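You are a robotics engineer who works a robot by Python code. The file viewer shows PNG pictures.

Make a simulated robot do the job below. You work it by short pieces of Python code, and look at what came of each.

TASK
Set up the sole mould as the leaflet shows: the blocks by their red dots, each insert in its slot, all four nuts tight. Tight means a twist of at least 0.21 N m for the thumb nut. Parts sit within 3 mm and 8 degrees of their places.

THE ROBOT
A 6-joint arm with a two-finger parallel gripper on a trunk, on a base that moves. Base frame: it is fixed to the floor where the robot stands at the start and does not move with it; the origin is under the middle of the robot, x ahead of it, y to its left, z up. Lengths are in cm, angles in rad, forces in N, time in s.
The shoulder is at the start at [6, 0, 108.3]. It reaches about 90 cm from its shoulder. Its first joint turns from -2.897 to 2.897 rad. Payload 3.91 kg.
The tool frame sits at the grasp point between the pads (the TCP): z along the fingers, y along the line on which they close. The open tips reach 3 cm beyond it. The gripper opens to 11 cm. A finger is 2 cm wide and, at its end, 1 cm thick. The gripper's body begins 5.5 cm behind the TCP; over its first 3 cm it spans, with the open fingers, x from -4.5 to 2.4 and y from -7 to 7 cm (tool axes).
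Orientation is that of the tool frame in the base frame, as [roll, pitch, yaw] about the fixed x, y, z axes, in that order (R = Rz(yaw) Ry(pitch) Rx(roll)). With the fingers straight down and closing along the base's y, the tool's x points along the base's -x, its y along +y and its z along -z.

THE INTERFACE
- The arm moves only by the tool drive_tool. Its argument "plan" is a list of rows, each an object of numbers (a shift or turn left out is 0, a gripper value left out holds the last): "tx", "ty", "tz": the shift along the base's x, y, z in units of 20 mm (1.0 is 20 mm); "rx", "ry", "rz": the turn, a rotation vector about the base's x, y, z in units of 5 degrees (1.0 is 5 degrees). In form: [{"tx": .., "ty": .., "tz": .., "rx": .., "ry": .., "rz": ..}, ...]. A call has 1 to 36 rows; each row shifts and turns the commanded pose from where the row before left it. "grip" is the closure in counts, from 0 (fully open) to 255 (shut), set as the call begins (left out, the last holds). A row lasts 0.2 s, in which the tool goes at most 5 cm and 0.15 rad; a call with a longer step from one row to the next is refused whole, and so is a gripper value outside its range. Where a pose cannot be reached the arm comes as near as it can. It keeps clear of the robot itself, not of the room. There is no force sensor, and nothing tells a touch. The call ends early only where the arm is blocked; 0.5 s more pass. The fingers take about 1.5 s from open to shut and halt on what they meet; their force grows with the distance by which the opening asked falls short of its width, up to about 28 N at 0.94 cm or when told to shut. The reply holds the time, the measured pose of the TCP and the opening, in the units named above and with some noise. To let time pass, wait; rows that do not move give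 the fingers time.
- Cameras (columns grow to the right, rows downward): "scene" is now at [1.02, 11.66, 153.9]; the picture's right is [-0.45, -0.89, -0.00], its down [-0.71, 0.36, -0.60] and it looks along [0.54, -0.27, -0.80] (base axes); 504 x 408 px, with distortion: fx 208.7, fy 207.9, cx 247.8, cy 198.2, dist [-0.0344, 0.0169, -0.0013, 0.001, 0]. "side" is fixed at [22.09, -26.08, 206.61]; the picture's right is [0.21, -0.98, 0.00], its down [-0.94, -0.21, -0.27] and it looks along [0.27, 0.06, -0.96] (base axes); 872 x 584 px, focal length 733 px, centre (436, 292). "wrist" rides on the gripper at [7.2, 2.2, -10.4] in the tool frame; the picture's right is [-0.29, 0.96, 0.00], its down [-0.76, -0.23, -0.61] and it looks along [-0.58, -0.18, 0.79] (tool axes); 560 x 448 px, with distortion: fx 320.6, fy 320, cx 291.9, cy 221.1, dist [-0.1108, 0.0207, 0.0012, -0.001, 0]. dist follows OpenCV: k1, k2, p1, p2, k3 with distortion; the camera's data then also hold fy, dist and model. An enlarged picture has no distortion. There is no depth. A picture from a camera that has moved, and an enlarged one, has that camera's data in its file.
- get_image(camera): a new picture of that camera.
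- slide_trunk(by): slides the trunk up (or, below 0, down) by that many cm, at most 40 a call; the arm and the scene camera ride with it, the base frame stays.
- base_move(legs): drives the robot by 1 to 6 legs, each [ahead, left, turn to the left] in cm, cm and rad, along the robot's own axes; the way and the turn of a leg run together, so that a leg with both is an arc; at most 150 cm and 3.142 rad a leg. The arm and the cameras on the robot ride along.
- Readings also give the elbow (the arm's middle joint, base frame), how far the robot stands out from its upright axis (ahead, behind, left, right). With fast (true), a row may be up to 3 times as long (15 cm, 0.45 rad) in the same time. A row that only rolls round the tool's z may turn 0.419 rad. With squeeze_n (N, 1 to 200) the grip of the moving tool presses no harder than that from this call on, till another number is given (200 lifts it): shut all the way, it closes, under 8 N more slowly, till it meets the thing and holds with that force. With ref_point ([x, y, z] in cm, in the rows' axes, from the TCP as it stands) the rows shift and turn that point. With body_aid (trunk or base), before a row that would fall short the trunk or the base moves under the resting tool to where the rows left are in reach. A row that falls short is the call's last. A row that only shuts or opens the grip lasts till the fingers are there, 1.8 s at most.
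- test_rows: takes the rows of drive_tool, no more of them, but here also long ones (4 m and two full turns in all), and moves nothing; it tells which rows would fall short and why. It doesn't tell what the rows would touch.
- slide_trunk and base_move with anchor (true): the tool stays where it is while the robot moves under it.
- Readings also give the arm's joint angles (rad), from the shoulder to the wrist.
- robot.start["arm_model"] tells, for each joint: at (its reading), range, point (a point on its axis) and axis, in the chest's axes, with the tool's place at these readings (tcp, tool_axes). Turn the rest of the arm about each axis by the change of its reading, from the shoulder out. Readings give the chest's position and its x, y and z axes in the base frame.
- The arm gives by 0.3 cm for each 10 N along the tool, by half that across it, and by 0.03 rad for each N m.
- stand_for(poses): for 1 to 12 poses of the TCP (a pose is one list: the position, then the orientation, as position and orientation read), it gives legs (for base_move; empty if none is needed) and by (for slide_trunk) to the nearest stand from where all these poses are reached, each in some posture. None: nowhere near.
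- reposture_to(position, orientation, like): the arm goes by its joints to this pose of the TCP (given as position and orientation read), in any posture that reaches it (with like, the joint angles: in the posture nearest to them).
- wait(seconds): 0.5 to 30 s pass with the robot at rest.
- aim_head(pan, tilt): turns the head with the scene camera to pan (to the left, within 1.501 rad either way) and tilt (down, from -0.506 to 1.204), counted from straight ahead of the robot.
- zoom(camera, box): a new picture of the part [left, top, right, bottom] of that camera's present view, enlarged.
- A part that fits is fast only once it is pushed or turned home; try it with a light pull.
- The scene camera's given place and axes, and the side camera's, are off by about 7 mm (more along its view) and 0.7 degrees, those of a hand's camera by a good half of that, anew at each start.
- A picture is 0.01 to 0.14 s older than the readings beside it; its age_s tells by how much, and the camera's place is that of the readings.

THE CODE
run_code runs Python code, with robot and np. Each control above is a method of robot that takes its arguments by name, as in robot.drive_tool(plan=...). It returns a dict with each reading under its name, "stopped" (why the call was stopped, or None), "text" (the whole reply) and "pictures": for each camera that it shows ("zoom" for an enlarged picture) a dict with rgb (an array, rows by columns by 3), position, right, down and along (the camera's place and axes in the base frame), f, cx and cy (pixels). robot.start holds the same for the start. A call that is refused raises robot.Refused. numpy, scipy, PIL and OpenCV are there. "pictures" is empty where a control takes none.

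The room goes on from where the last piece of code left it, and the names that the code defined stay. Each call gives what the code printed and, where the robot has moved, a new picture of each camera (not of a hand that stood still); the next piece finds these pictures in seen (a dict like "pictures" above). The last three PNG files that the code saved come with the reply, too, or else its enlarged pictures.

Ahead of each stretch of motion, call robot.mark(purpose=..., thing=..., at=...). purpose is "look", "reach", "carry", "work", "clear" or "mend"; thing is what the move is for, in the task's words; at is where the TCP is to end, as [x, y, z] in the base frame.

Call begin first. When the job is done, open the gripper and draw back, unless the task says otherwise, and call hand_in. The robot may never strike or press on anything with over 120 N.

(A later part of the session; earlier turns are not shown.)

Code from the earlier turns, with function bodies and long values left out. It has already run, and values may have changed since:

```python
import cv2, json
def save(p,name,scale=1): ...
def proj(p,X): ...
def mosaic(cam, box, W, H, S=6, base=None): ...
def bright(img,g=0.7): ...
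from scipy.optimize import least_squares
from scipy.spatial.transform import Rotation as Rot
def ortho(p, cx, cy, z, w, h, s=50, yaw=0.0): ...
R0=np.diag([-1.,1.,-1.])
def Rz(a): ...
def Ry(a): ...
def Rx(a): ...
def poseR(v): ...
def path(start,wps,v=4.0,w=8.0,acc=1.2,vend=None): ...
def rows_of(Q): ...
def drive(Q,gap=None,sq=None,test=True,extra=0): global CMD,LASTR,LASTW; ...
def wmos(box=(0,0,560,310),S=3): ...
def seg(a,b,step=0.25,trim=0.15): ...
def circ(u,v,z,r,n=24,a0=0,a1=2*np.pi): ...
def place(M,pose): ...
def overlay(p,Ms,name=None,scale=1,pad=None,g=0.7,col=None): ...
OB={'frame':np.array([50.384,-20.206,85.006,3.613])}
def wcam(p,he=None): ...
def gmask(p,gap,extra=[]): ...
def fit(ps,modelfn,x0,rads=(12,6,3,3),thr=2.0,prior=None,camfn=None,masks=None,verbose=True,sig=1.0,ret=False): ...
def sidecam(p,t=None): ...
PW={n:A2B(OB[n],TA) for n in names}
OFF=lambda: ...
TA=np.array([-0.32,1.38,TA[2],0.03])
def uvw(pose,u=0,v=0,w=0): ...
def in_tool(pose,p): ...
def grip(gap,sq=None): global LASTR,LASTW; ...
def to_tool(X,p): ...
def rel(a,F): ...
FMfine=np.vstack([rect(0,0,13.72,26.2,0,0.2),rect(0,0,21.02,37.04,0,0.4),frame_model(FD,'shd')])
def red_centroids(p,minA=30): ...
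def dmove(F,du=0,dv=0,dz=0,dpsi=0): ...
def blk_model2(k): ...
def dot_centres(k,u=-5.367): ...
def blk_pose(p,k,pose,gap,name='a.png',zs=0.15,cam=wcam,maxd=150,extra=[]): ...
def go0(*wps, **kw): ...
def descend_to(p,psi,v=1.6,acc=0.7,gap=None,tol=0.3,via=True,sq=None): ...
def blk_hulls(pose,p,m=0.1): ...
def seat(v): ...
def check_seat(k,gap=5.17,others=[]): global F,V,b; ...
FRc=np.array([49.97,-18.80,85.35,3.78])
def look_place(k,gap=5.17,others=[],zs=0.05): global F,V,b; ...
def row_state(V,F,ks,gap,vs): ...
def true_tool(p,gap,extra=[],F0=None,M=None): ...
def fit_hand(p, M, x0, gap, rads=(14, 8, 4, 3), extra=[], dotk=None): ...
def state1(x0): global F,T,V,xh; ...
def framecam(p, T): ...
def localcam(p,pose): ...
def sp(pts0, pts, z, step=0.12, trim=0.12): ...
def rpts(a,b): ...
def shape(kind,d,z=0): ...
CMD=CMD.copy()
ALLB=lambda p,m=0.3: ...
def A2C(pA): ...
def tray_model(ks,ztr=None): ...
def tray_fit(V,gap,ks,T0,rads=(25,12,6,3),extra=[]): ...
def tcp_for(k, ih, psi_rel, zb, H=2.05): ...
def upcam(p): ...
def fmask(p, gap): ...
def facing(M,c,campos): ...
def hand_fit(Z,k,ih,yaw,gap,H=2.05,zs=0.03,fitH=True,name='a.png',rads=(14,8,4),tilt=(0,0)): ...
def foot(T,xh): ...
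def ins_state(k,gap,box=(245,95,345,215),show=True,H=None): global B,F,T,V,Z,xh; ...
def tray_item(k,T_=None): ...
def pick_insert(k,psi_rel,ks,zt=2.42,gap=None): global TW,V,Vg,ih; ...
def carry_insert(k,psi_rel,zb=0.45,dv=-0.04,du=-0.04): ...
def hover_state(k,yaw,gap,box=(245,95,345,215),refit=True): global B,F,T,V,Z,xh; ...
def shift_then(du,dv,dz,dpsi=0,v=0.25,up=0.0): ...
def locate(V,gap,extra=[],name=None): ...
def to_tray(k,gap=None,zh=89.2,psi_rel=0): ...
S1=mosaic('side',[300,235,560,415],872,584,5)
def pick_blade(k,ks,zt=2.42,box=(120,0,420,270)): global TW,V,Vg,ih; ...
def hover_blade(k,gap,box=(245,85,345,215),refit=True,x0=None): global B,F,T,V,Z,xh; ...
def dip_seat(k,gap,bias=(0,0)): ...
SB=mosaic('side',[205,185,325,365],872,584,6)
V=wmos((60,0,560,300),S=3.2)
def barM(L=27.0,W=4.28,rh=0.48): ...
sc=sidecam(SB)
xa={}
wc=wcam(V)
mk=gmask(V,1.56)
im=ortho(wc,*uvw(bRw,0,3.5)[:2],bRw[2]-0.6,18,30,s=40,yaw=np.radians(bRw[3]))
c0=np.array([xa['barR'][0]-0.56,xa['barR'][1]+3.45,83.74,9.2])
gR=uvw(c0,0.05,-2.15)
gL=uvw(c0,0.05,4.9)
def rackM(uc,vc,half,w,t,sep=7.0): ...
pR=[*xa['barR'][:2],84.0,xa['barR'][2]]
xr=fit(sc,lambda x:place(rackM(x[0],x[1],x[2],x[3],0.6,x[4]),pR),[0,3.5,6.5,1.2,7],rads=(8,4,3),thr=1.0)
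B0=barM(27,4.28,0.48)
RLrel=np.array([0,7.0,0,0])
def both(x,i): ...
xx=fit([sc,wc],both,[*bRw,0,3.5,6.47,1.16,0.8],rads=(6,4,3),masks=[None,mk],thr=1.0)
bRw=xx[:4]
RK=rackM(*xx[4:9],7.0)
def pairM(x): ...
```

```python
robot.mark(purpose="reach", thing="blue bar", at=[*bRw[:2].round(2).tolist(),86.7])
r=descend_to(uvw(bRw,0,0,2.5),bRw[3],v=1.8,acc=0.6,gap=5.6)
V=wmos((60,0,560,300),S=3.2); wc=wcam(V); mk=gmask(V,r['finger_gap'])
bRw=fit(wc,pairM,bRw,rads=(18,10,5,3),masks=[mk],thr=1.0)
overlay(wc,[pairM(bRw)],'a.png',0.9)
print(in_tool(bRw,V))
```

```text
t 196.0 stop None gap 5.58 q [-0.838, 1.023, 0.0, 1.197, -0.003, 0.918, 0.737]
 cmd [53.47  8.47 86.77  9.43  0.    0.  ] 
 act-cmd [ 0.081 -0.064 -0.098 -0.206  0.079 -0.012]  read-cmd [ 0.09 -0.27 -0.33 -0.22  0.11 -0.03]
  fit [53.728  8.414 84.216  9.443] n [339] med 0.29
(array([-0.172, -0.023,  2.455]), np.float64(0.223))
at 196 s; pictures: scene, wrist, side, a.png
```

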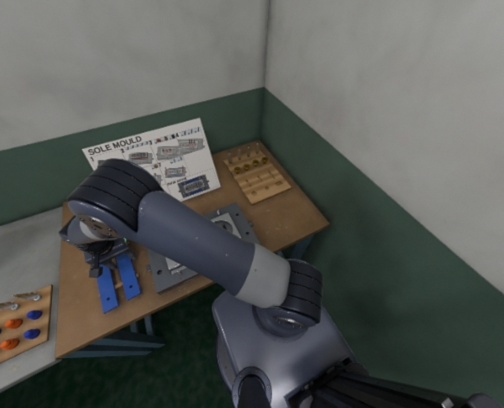

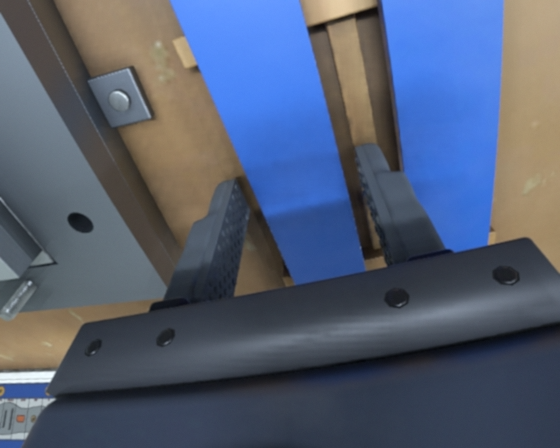

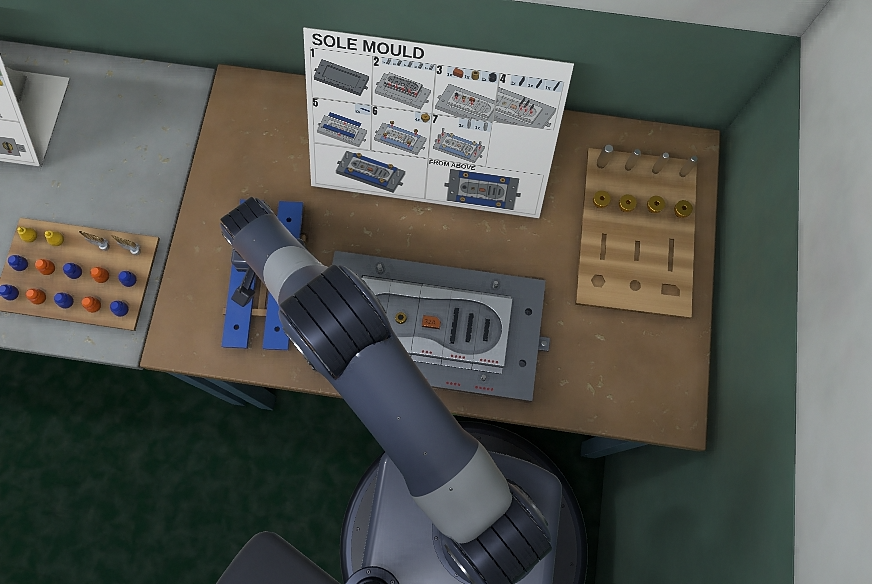

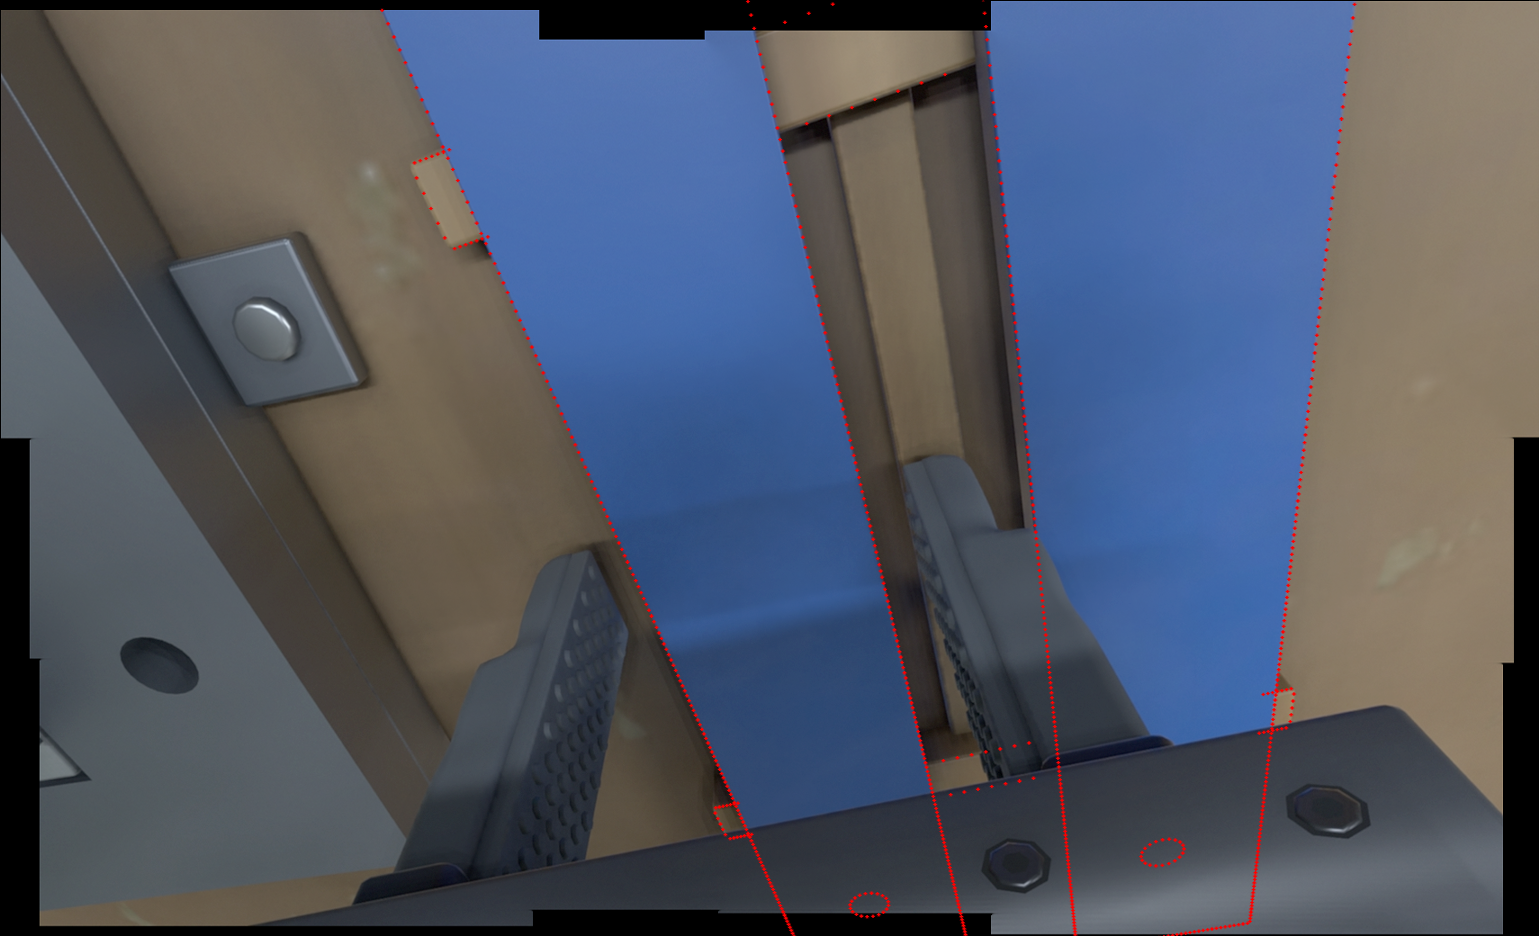

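```python
ib0=in_tool(bRw,V)
r=grip(0); assert 3.9<r['finger_gap']<4.4
Vg=wmos((60,0,560,300),S=3.2); q=upcam(Vg); mk=gmask(Vg,r['finger_gap'])
c=R0@ib0[0]
# rack + other bar in the hand's axes, and the held bar's own edges
xs=fit(q,lambda x:place(np.vstack([place(B0,RLrel),RK]),x),[*c,ib0[1],0,0],rads=(10,5,3),masks=[mk],thr=1.0,prior=lambda x:[x[4]/0.1,x[5]/0.1])
def bar_in_hand(V_,gap,x0,name=None):
    q=upcam(V_); mk=gmask(V_,gap)
    x=fit(q,lambda x:place(B0,x),x0,rads=(12,6,3),masks=[mk],thr=1.5,prior=lambda x:[(x[0]-x0[0])/0.001,(x[2]-x0[2])/0.02,(x[4]-x0[4])/1.0,(x[5]-x0[5])/0.01])
    if name: overlay(q,[place(B0,x)],name,0.9)
    return x
xb=bar_in_hand(Vg,r['finger_gap'],xs.copy())
xb0=xb.copy()
def bar_target(u,xb,zb,psi_rel=-90):
    o=Rz(np.radians(psi_rel))@xb[:3]
    return np.array([*uvw(FRc,u-o[0],-o[1],zb+0.85-o[2]+0.1),FRc[3]+psi_rel-xb[3]-0.1])
tg=bar_target(8.11,xb,2.8); print(tg)
robot.mark(purpose="carry", thing="blue bar", at=[*tg[:2].round(2).tolist(),90.5])
Q=path(CMD,[(CMD[0],CMD[1],CMD[2]+2.5),(CMD[0]+0.3,CMD[1]-1.5,92.6,CMD[3]-4),(tg[0]-0.7,tg[1]+4,93.6,tg[3]+6),(tg[0],tg[1]+0.2,92.8,tg[3]),tg],v=3,w=6,acc=0.8); print(len(Q))
r=drive(Q)
V=wmos((0,0,560,290),S=3.2)
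xb=bar_in_hand(V,r['finger_gap'],xb0,'a.png')
```

```text
t 197.2 stop None gap 4.27 q [-0.84, 1.023, 0.0, 1.196, -0.003, 0.92, 0.737]
 cmd [53.47  8.47 86.77  9.43  0.    0.  ] 
 act-cmd [ 0.066 -0.042 -0.071 -0.202  0.042 -0.058]  read-cmd [ 0.08 -0.25 -0.29 -0.22  0.06 -0.03]
  fit [ 0.159 -0.043 -2.412  0.182  0.124 -0.086] n [155] med 0.1
  fit [ 0.159  0.007 -2.42   0.324 -0.3   -0.086] n [117] med 0.09
[ 58.04445365 -18.10740866  91.52011966 -86.64430515]
23
t 202.2 stop None gap 4.27 q [-0.34, 0.695, 0.0, 1.684, -0.007, 0.766, 1.918]
 cmd [ 58.04 -18.11  91.52 -86.64   0.     0.  ] 
 act-cmd [ 0.138 -0.029 -0.188 -0.291  0.381 -0.102]  read-cmd [ 0.26 -0.13 -0.27 -0.31  0.4  -0.15]
  fit [ 0.159  0.007 -2.442  0.284  0.044 -0.086] n [120] med 0.06
at 202 s; pictures: scene, wrist, side, a.png
```

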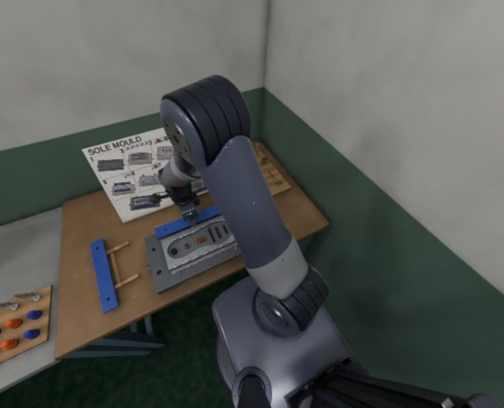

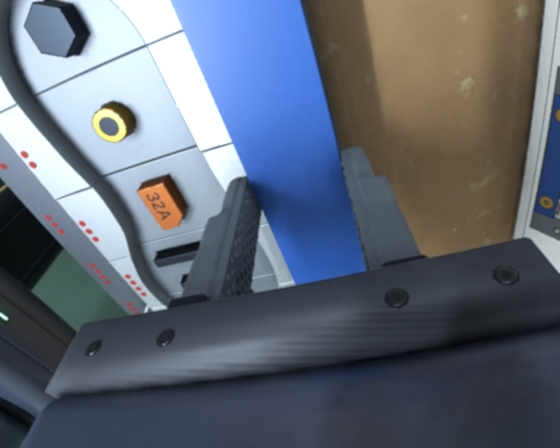

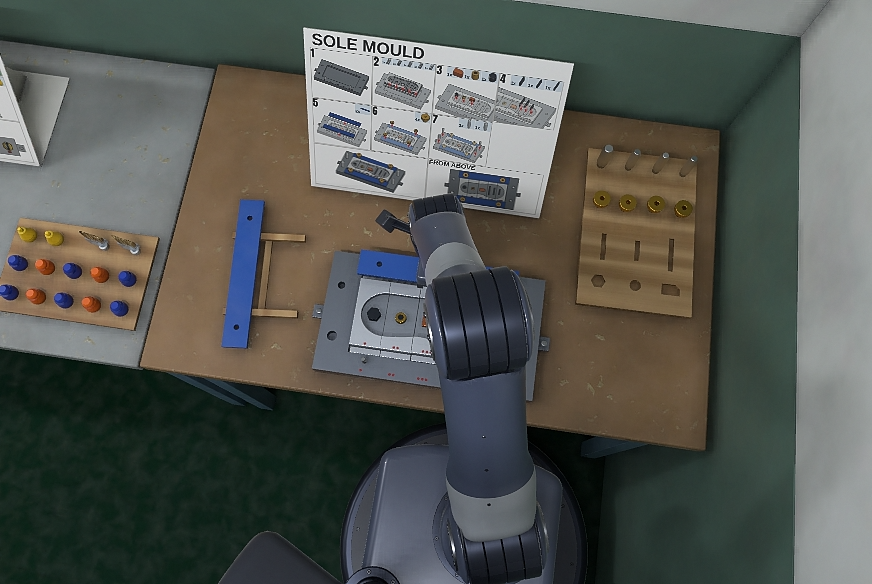

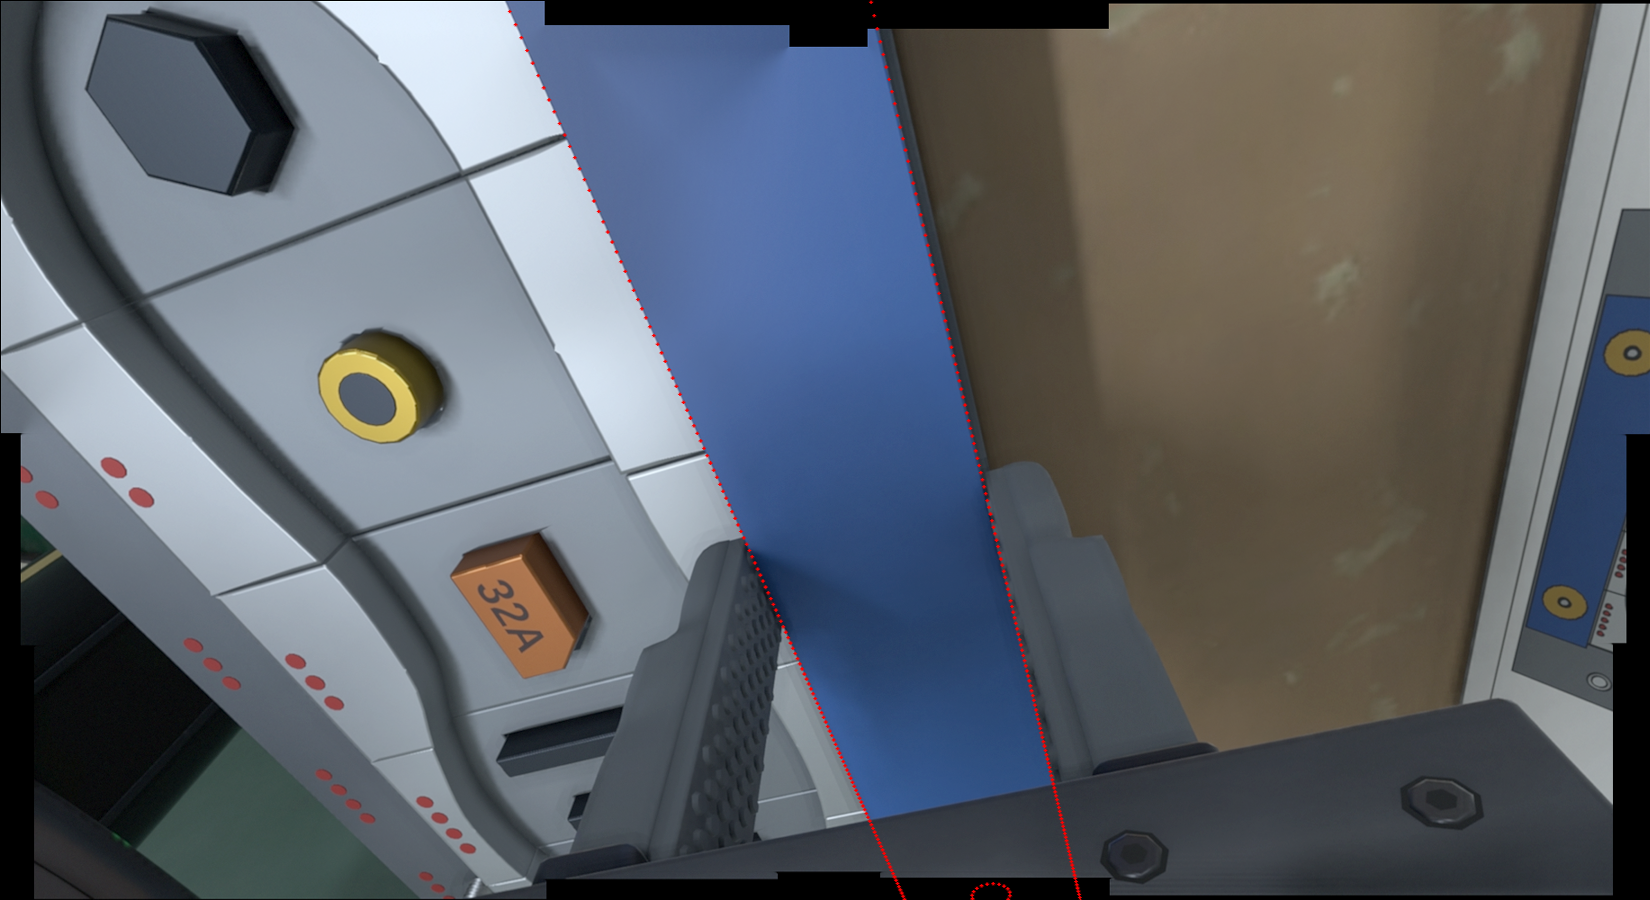

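```python
s1=sidecam(S1); s1.pop('_f',None)
print(FMfine.shape, FMfine[:,2].min(), FMfine[:,2].max())
STUDS={'FL':(8.11,10),'FR':(8.11,-10),'NL':(-8.11,10),'NR':(-8.11,-10)}
FS=fit(s1,lambda x:place(FMfine,x),[*FRc,0,0],rads=(10,5,3),prior=lambda x:[x[4]/0.05,x[5]/0.05])
def side_in_frame(p):
    q=sidecam(p); q.pop('_f',None); Rm=Rz(np.radians(FS[3]))@Ry(np.radians(FS[4]))@Rx(np.radians(FS[5]))
    q['position']=Rm.T@(q['position']-FS[:3])
    for k in('right','down','along'): q[k]=Rm.T@q[k]
    return q
sf=side_in_frame(S1)
ST={}
for k,(u,v) in STUDS.items():
    ST[k]=fit(sf,lambda x:circ(x[0],x[1],2.4,x[2],24),[u,v,0.32],rads=(3,2),thr=1.0)
overlay(sf,[FMfine]+[circ(*x[:2],2.4,x[2],24) for x in ST.values()],'a.png',1)
S2=mosaic('side',[340,235,440,300],872,584,6); save(bright(S2['rgb'],0.8),'b.png')
C2=mosaic('scene',[140,190,235,250],504,408,6); save(bright(C2['rgb'],0.7),'c.png')
```

```text
(994, 6) 0.0 2.4
  fit [ 49.926 -18.911  85.383   3.525  -0.01   -0.077] n [912] med 0.14
  fit [ 8.11  10.008  0.298] n [24] med 0.13
  fit [  8.113 -10.007   0.296] n [24] med 0.06
  fit [-8.11  10.011  0.291] n [24] med 0.04
  fit [ -8.11  -10.004   0.295] n [24] med 0.04
at 202 s; pictures: a.png, b.png, c.png
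```

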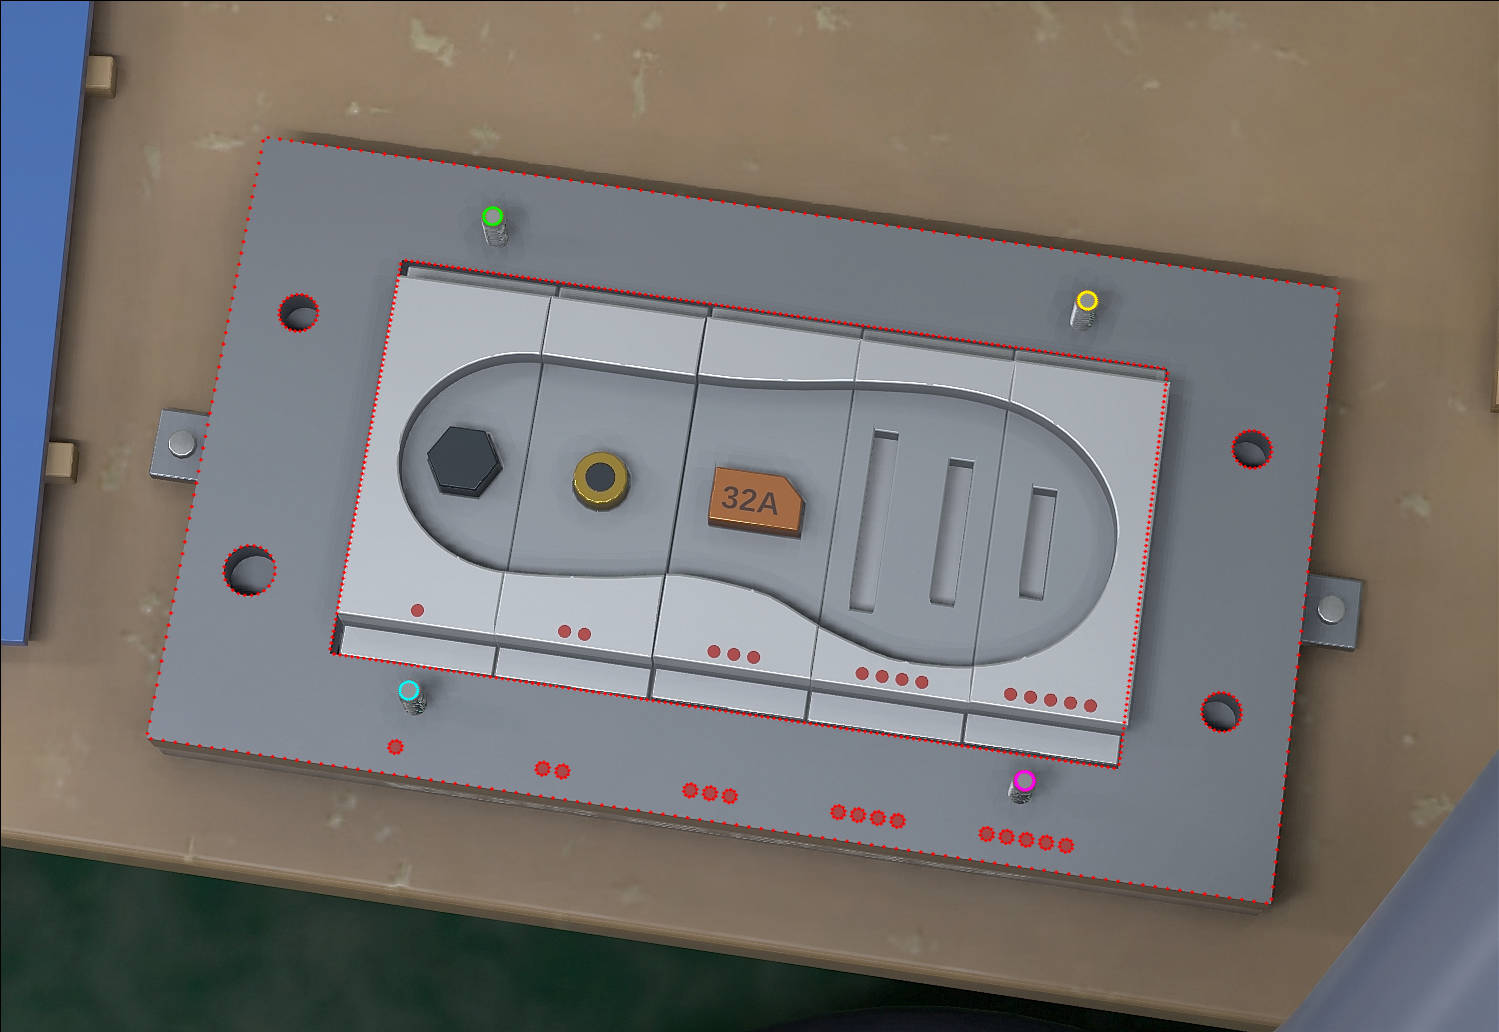

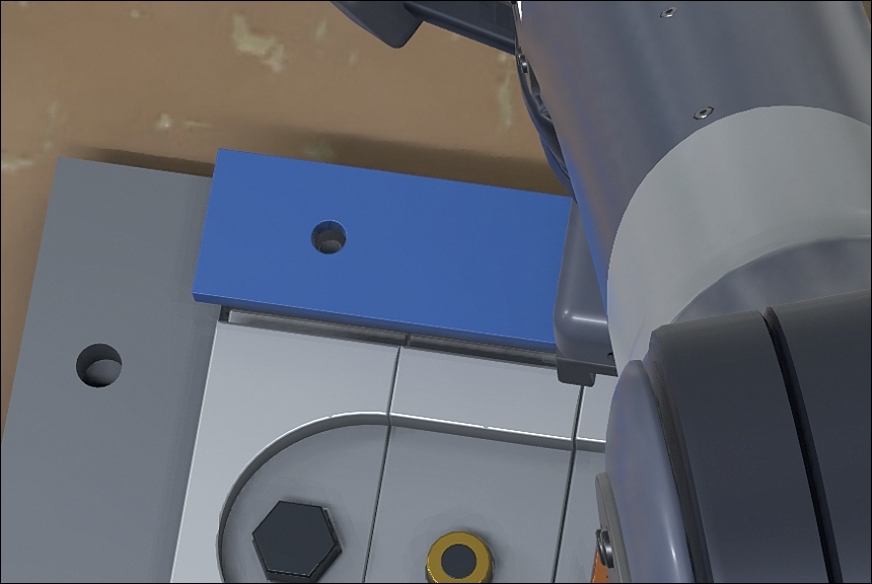

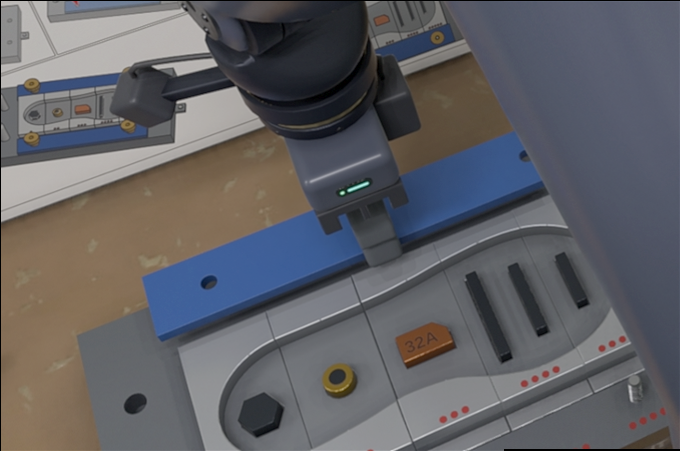

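```python
def blue_mask(p,dil=14):
    a=p['rgb'].astype(int); m=((a[...,2]>a[...,0]+45)&(a[...,2]>a[...,1]+25)).astype(np.uint8)
    m=cv2.morphologyEx(m,cv2.MORPH_OPEN,np.ones((5,5),np.uint8)); m=cv2.dilate(m,np.ones((dil,dil),np.uint8)); H,W=m.shape
    def f(uv):
        u=np.clip(uv[:,0].round().astype(int),0,W-1); v=np.clip(uv[:,1].round().astype(int),0,H-1); return m[v,u]>0
    f.m=m; return f
def notm(f): return lambda uv:~f(uv)
def scene_in_frame(p,x):
    q=dict(p); Rm=Rz(np.radians(x[3]))@Ry(np.radians(x[4]))@Rx(np.radians(x[5]))
    q['position']=Rm.T@(np.array(p['position'])-x[:3])
    for k in('right','down','along'): q[k]=Rm.T@np.array(p[k])
    return q
C2=mosaic('scene',[135,190,265,300],504,408,6)
overlay(scene_in_frame(C2,np.array([*FRc,0,0])),[FMfine],'a.png',1.5)
T=locate(V,r['finger_gap'],extra=[[(x,y,2.44) for x in(-9,8.5) for y in(-2.4,2.4)]])
print('true-cmd',(T-np.array([*rel(CMD,FRc),CMD[4],CMD[5]])).round(3))
def bar_from_T(T,xb):
    Rt_=poseR(T)@R0; Rb=Rt_@Rz(np.radians(xb[3]))@Ry(np.radians(xb[4]))@Rx(np.radians(xb[5]))
    return np.array([*(T[:3]+Rt_@xb[:3]),*Rot.from_matrix(Rb).as_euler('ZYX',degrees=True)])
Bw=bar_from_T(T,xb); print('bar by wrist',Bw.round(3))
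sf2=side_in_frame(S2)
Bs=fit(sf2,lambda x:place(B0,x),Bw,rads=(10,5,3),masks=[blue_mask(S2)],prior=lambda x:[(x[2]-Bw[2])/0.002,(x[4]-Bw[4])/0.01,(x[5]-Bw[5])/0.01])
overlay(sf2,[place(B0,Bs),circ(8.11,10,2.4,0.3)],'b.png',1.5)
```

```text
tool [  8.196   0.048   6.06  -90.377   0.312  -0.292] inliers 116
true-cmd [ 0.094 -0.11  -0.11   0.047  0.312 -0.292]
bar by wrist [  8.19   -0.124   3.619 -90.094  -0.267  -0.379]
  fit [  8.118  -0.048   3.619 -89.916  -0.267  -0.378] n [211] med 0.13
at 202 s; pictures: a.png, b.png
```

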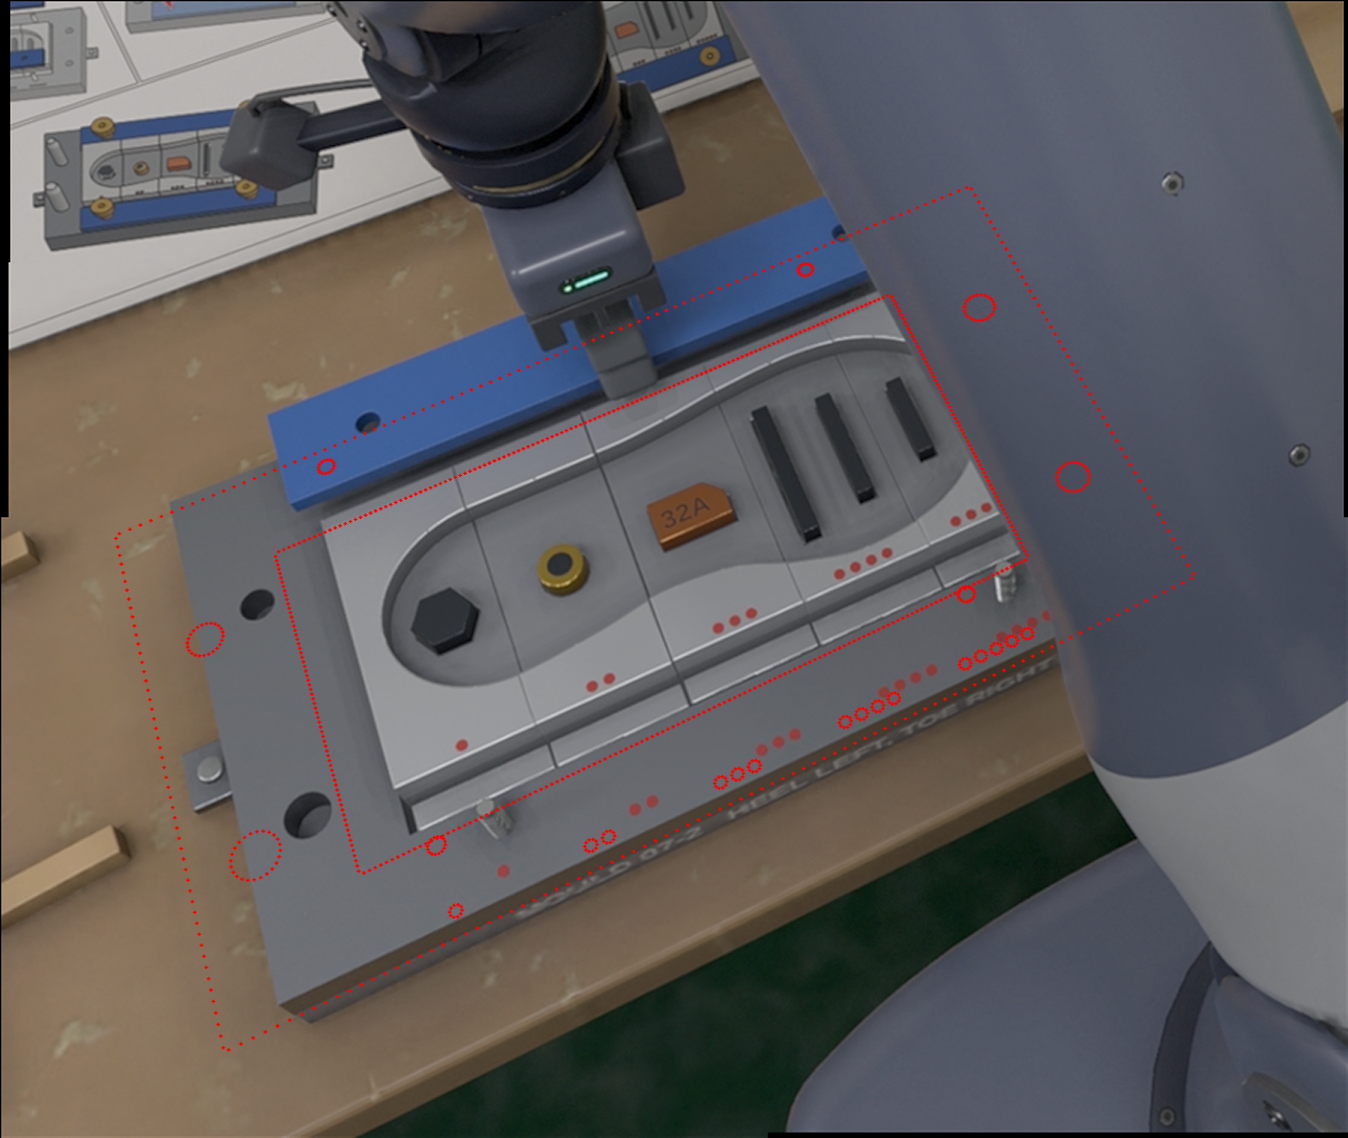

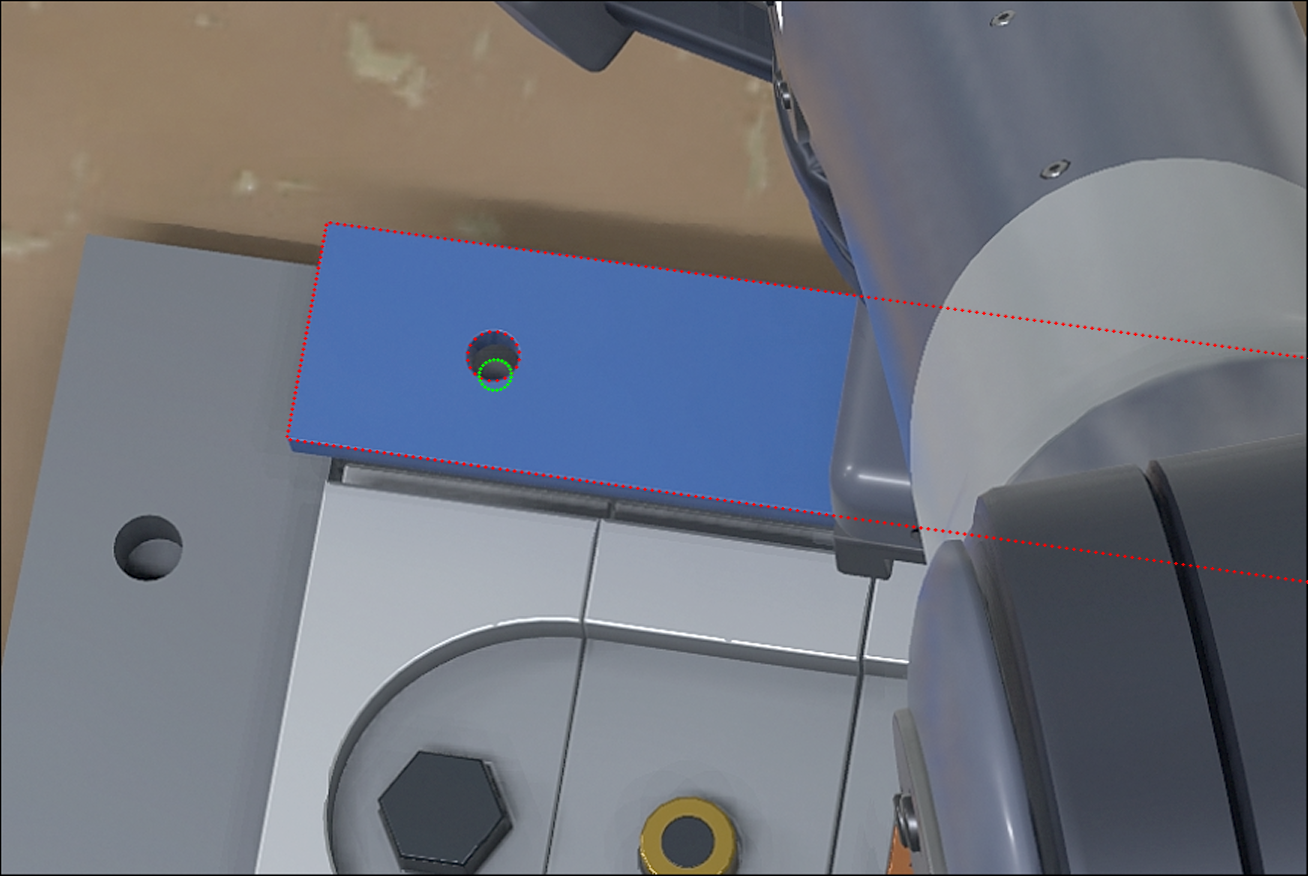

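```python
pts=np.array([[10.5,18.5,0],[-10.5,18.5,0],[4.5,16.22,0],[-4.5,16.22,0],[-8.11,10,2.4],[-8.11,-10,2.4]])
uv=np.array([[171,503],[277,1003],[257,604],[307,815],[485,806],[1003,562]])/1.5
x0=np.array([*FRc,0,0])
FC=least_squares(lambda x:np.concatenate([(proj(scene_in_frame(C2,x),pts)-uv).ravel(),x[4:]/0.7]),x0).x; print(FC)
def vis_frame(p):
    # frame edges that the blocks do not hide
    keep=~((np.abs(FMfine[:,0])<7.2)&(np.abs(FMfine[:,1])<13.5)&(FMfine[:,2]<0.1))
    return FMfine[keep]
FV=vis_frame(None)
C2.pop('_f',None)
FC=fit(C2,lambda x:FV,FC,rads=(5,3,2),camfn=scene_in_frame,masks=[notm(blue_mask(C2))],prior=lambda x:x[4:]/0.7)
cf2=scene_in_frame(C2,FC)
Bs=fit([sf2,cf2],lambda x:place(B0,x),Bs,rads=(5,3,2),masks=[blue_mask(S2),blue_mask(C2,8)],prior=lambda x:[(x[5]-Bw[5])/0.05])
overlay(cf2,[FV,place(B0,Bs)],'a.png',1.5)
```

```text
[ 50.73551341 -20.65834414  85.00697846   3.17551366   0.37090606  -0.5666578 ]
  fit [ 50.751 -20.622  84.767   3.069  -0.189  -0.074] n [359] med 0.19
  fit [  8.128  -0.041   3.564 -89.931  -0.193  -0.309] n [210, 367] med 0.23
at 202 s; pictures: a.png
```

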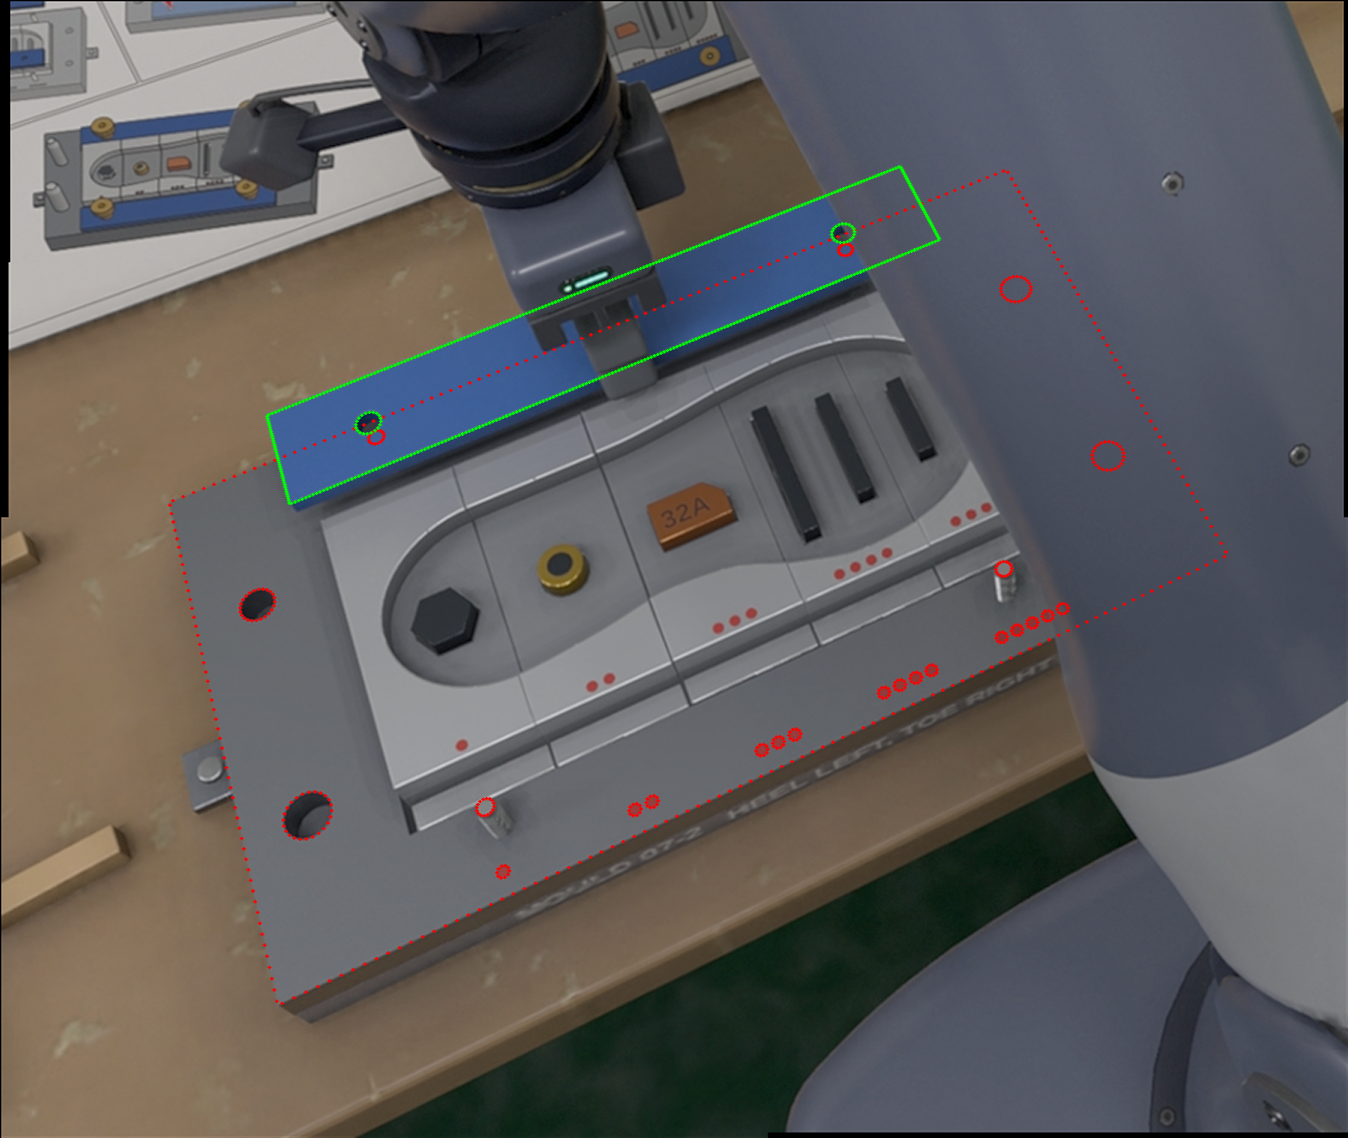

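```python
def bar_state(B_,sbox,cbox=(135,190,265,300),gap=4.27):
    global S2,C2,V,xb,FC
    S2=mosaic('side',list(sbox),872,584,6); C2=mosaic('scene',list(cbox),504,408,6)
    FC=fit(C2,lambda x:FV,FC,rads=(5,3,2),camfn=scene_in_frame,masks=[notm(blue_mask(C2))],prior=lambda x:np.concatenate([x[4:]/0.7,(x[:3]-FC[:3])/0.1]))
    cf2=scene_in_frame(C2,FC); sf2=side_in_frame(S2)
    b=fit([sf2,cf2],lambda x:place(B0,x),B_,rads=(8,4,2),masks=[blue_mask(S2),blue_mask(C2,8)],prior=lambda x:[(x[5]-B_[5])/0.05])
    overlay(cf2,[FV,place(B0,b)],'a.png',1.3); overlay(sf2,[place(B0,b)[::3]]+[circ(u,v,2.4,0.3,8) for u,v in STUDS.values()],'b.png',1.3)
    return b
r=shift_then(-0.03,0.05,-0.88,-0.05,v=0.25)
Bs=bar_state(Bs+[-0.03,0.05,-0.88,0,0,0],(340,235,440,300))
V=wmos((100,0,460,290),S=3.2); xb=bar_in_hand(V,r['finger_gap'],xb0)
```

```text
t 204.1 stop None gap 4.27 q [-0.34, 0.714, 0.0, 1.693, -0.01, 0.737, 1.916]
 cmd [ 58.01 -18.06  90.64 -86.69   0.     0.  ] 
 act-cmd [ 0.005 -0.107 -0.377  0.157  0.486 -0.039]  read-cmd [ 0.22 -0.19 -0.42  0.14  0.52  0.03]
  fit [ 50.759 -20.621  84.76    3.072  -0.178  -0.057] n [355] med 0.2
  fit [  8.041  -0.073   2.561 -90.203  -0.46   -0.248] n [211, 359] med 0.21
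  fit [ 0.159  0.002 -2.413  0.209  1.175 -0.086] n [114] med 0.08
at 204 s; pictures: scene, wrist, side, a.png, b.png
```

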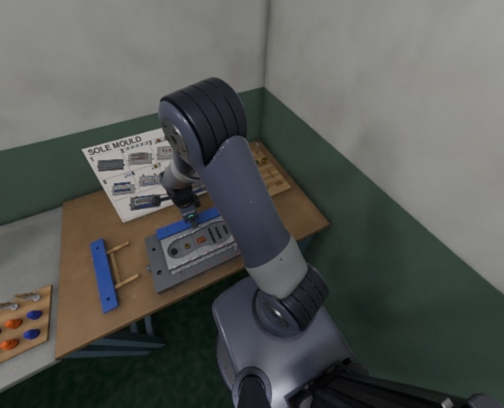

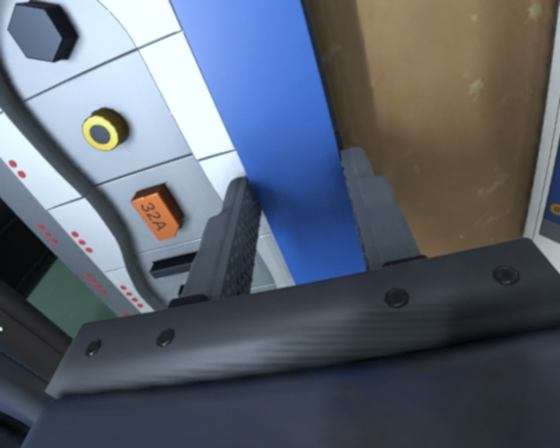

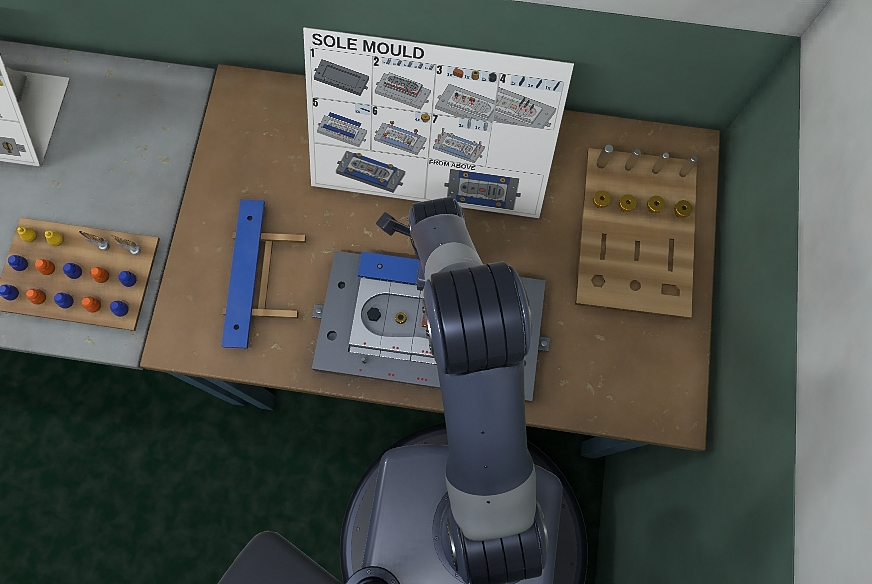

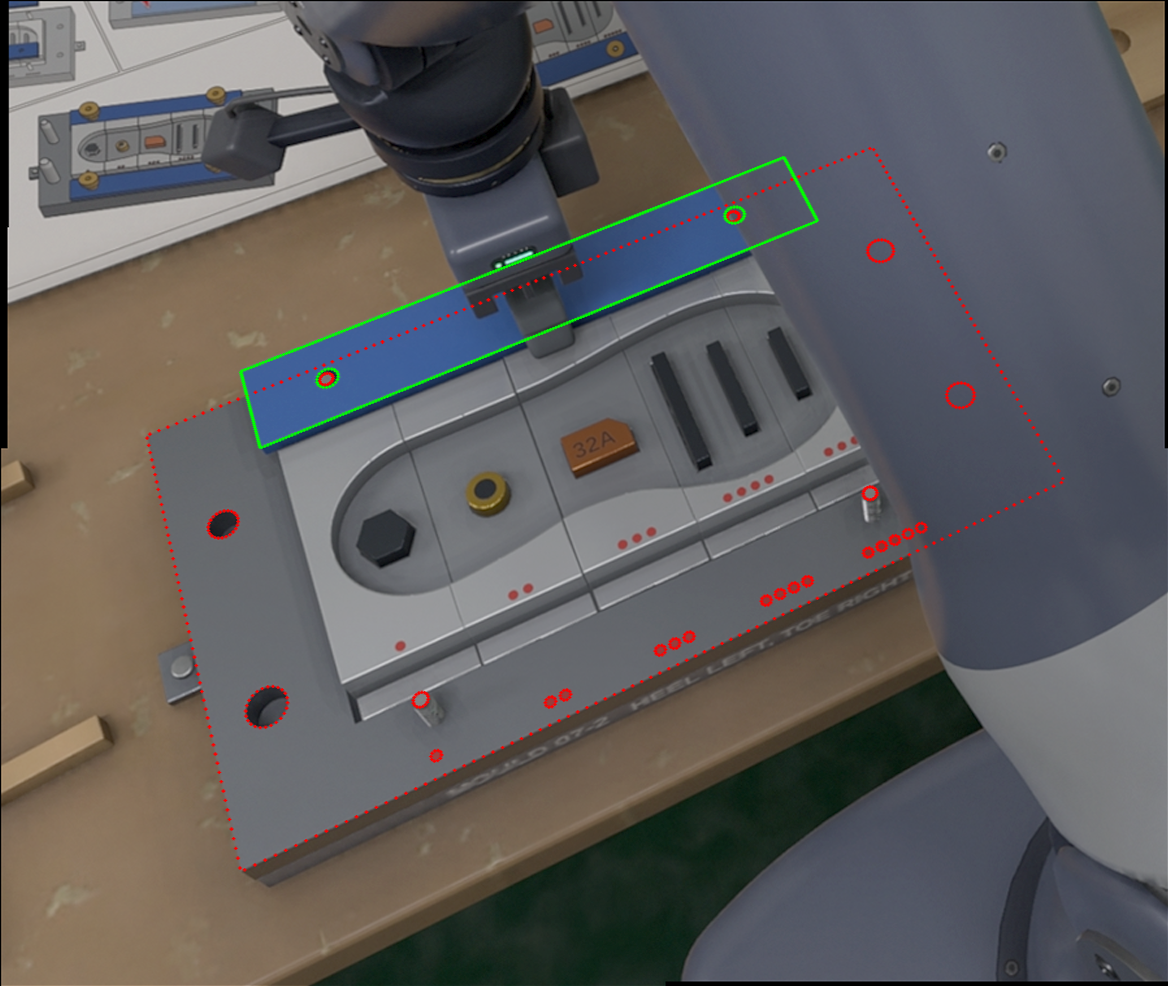

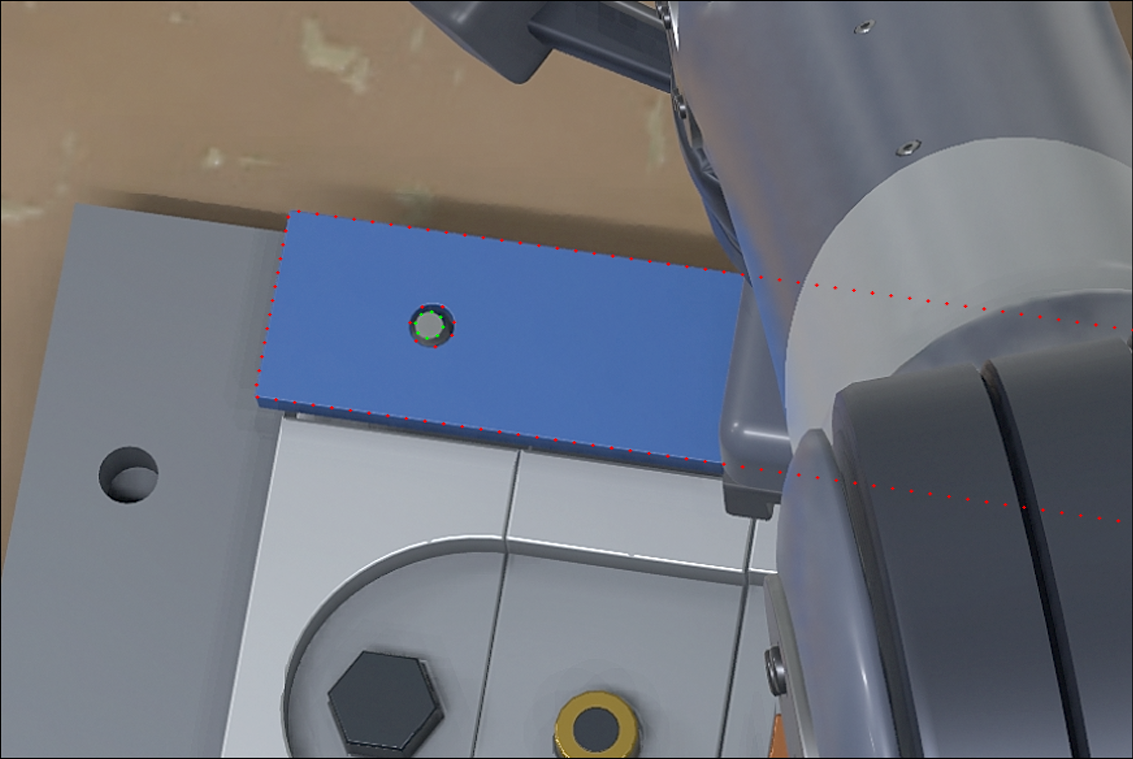

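```python
robot.mark(purpose="clear", thing="blue bar", at=[CMD[0],CMD[1],93.0])
r=grip(5.4)
Bs=bar_state(np.array([8.11,0,0.85,-90,0,0]),(340,235,440,300))
```

```text
t 204.7 stop None gap 5.35 q [-0.342, 0.712, 0.0, 1.693, -0.012, 0.738, 1.918]
 cmd [ 58.01 -18.06  90.64 -86.69   0.     0.  ] 
 act-cmd [ 0.115 -0.02  -0.335  0.207  0.437 -0.013]  read-cmd [-0.01 -0.14 -0.3   0.2   0.52  0.03]
  fit [ 50.749 -20.613  84.756   3.07   -0.183  -0.072] n [355] med 0.2
  fit [  8.036  -0.073   0.789 -90.206  -0.111  -0.002] n [133, 203] med 0.08
at 205 s; pictures: scene, wrist, side, a.png, b.png
```

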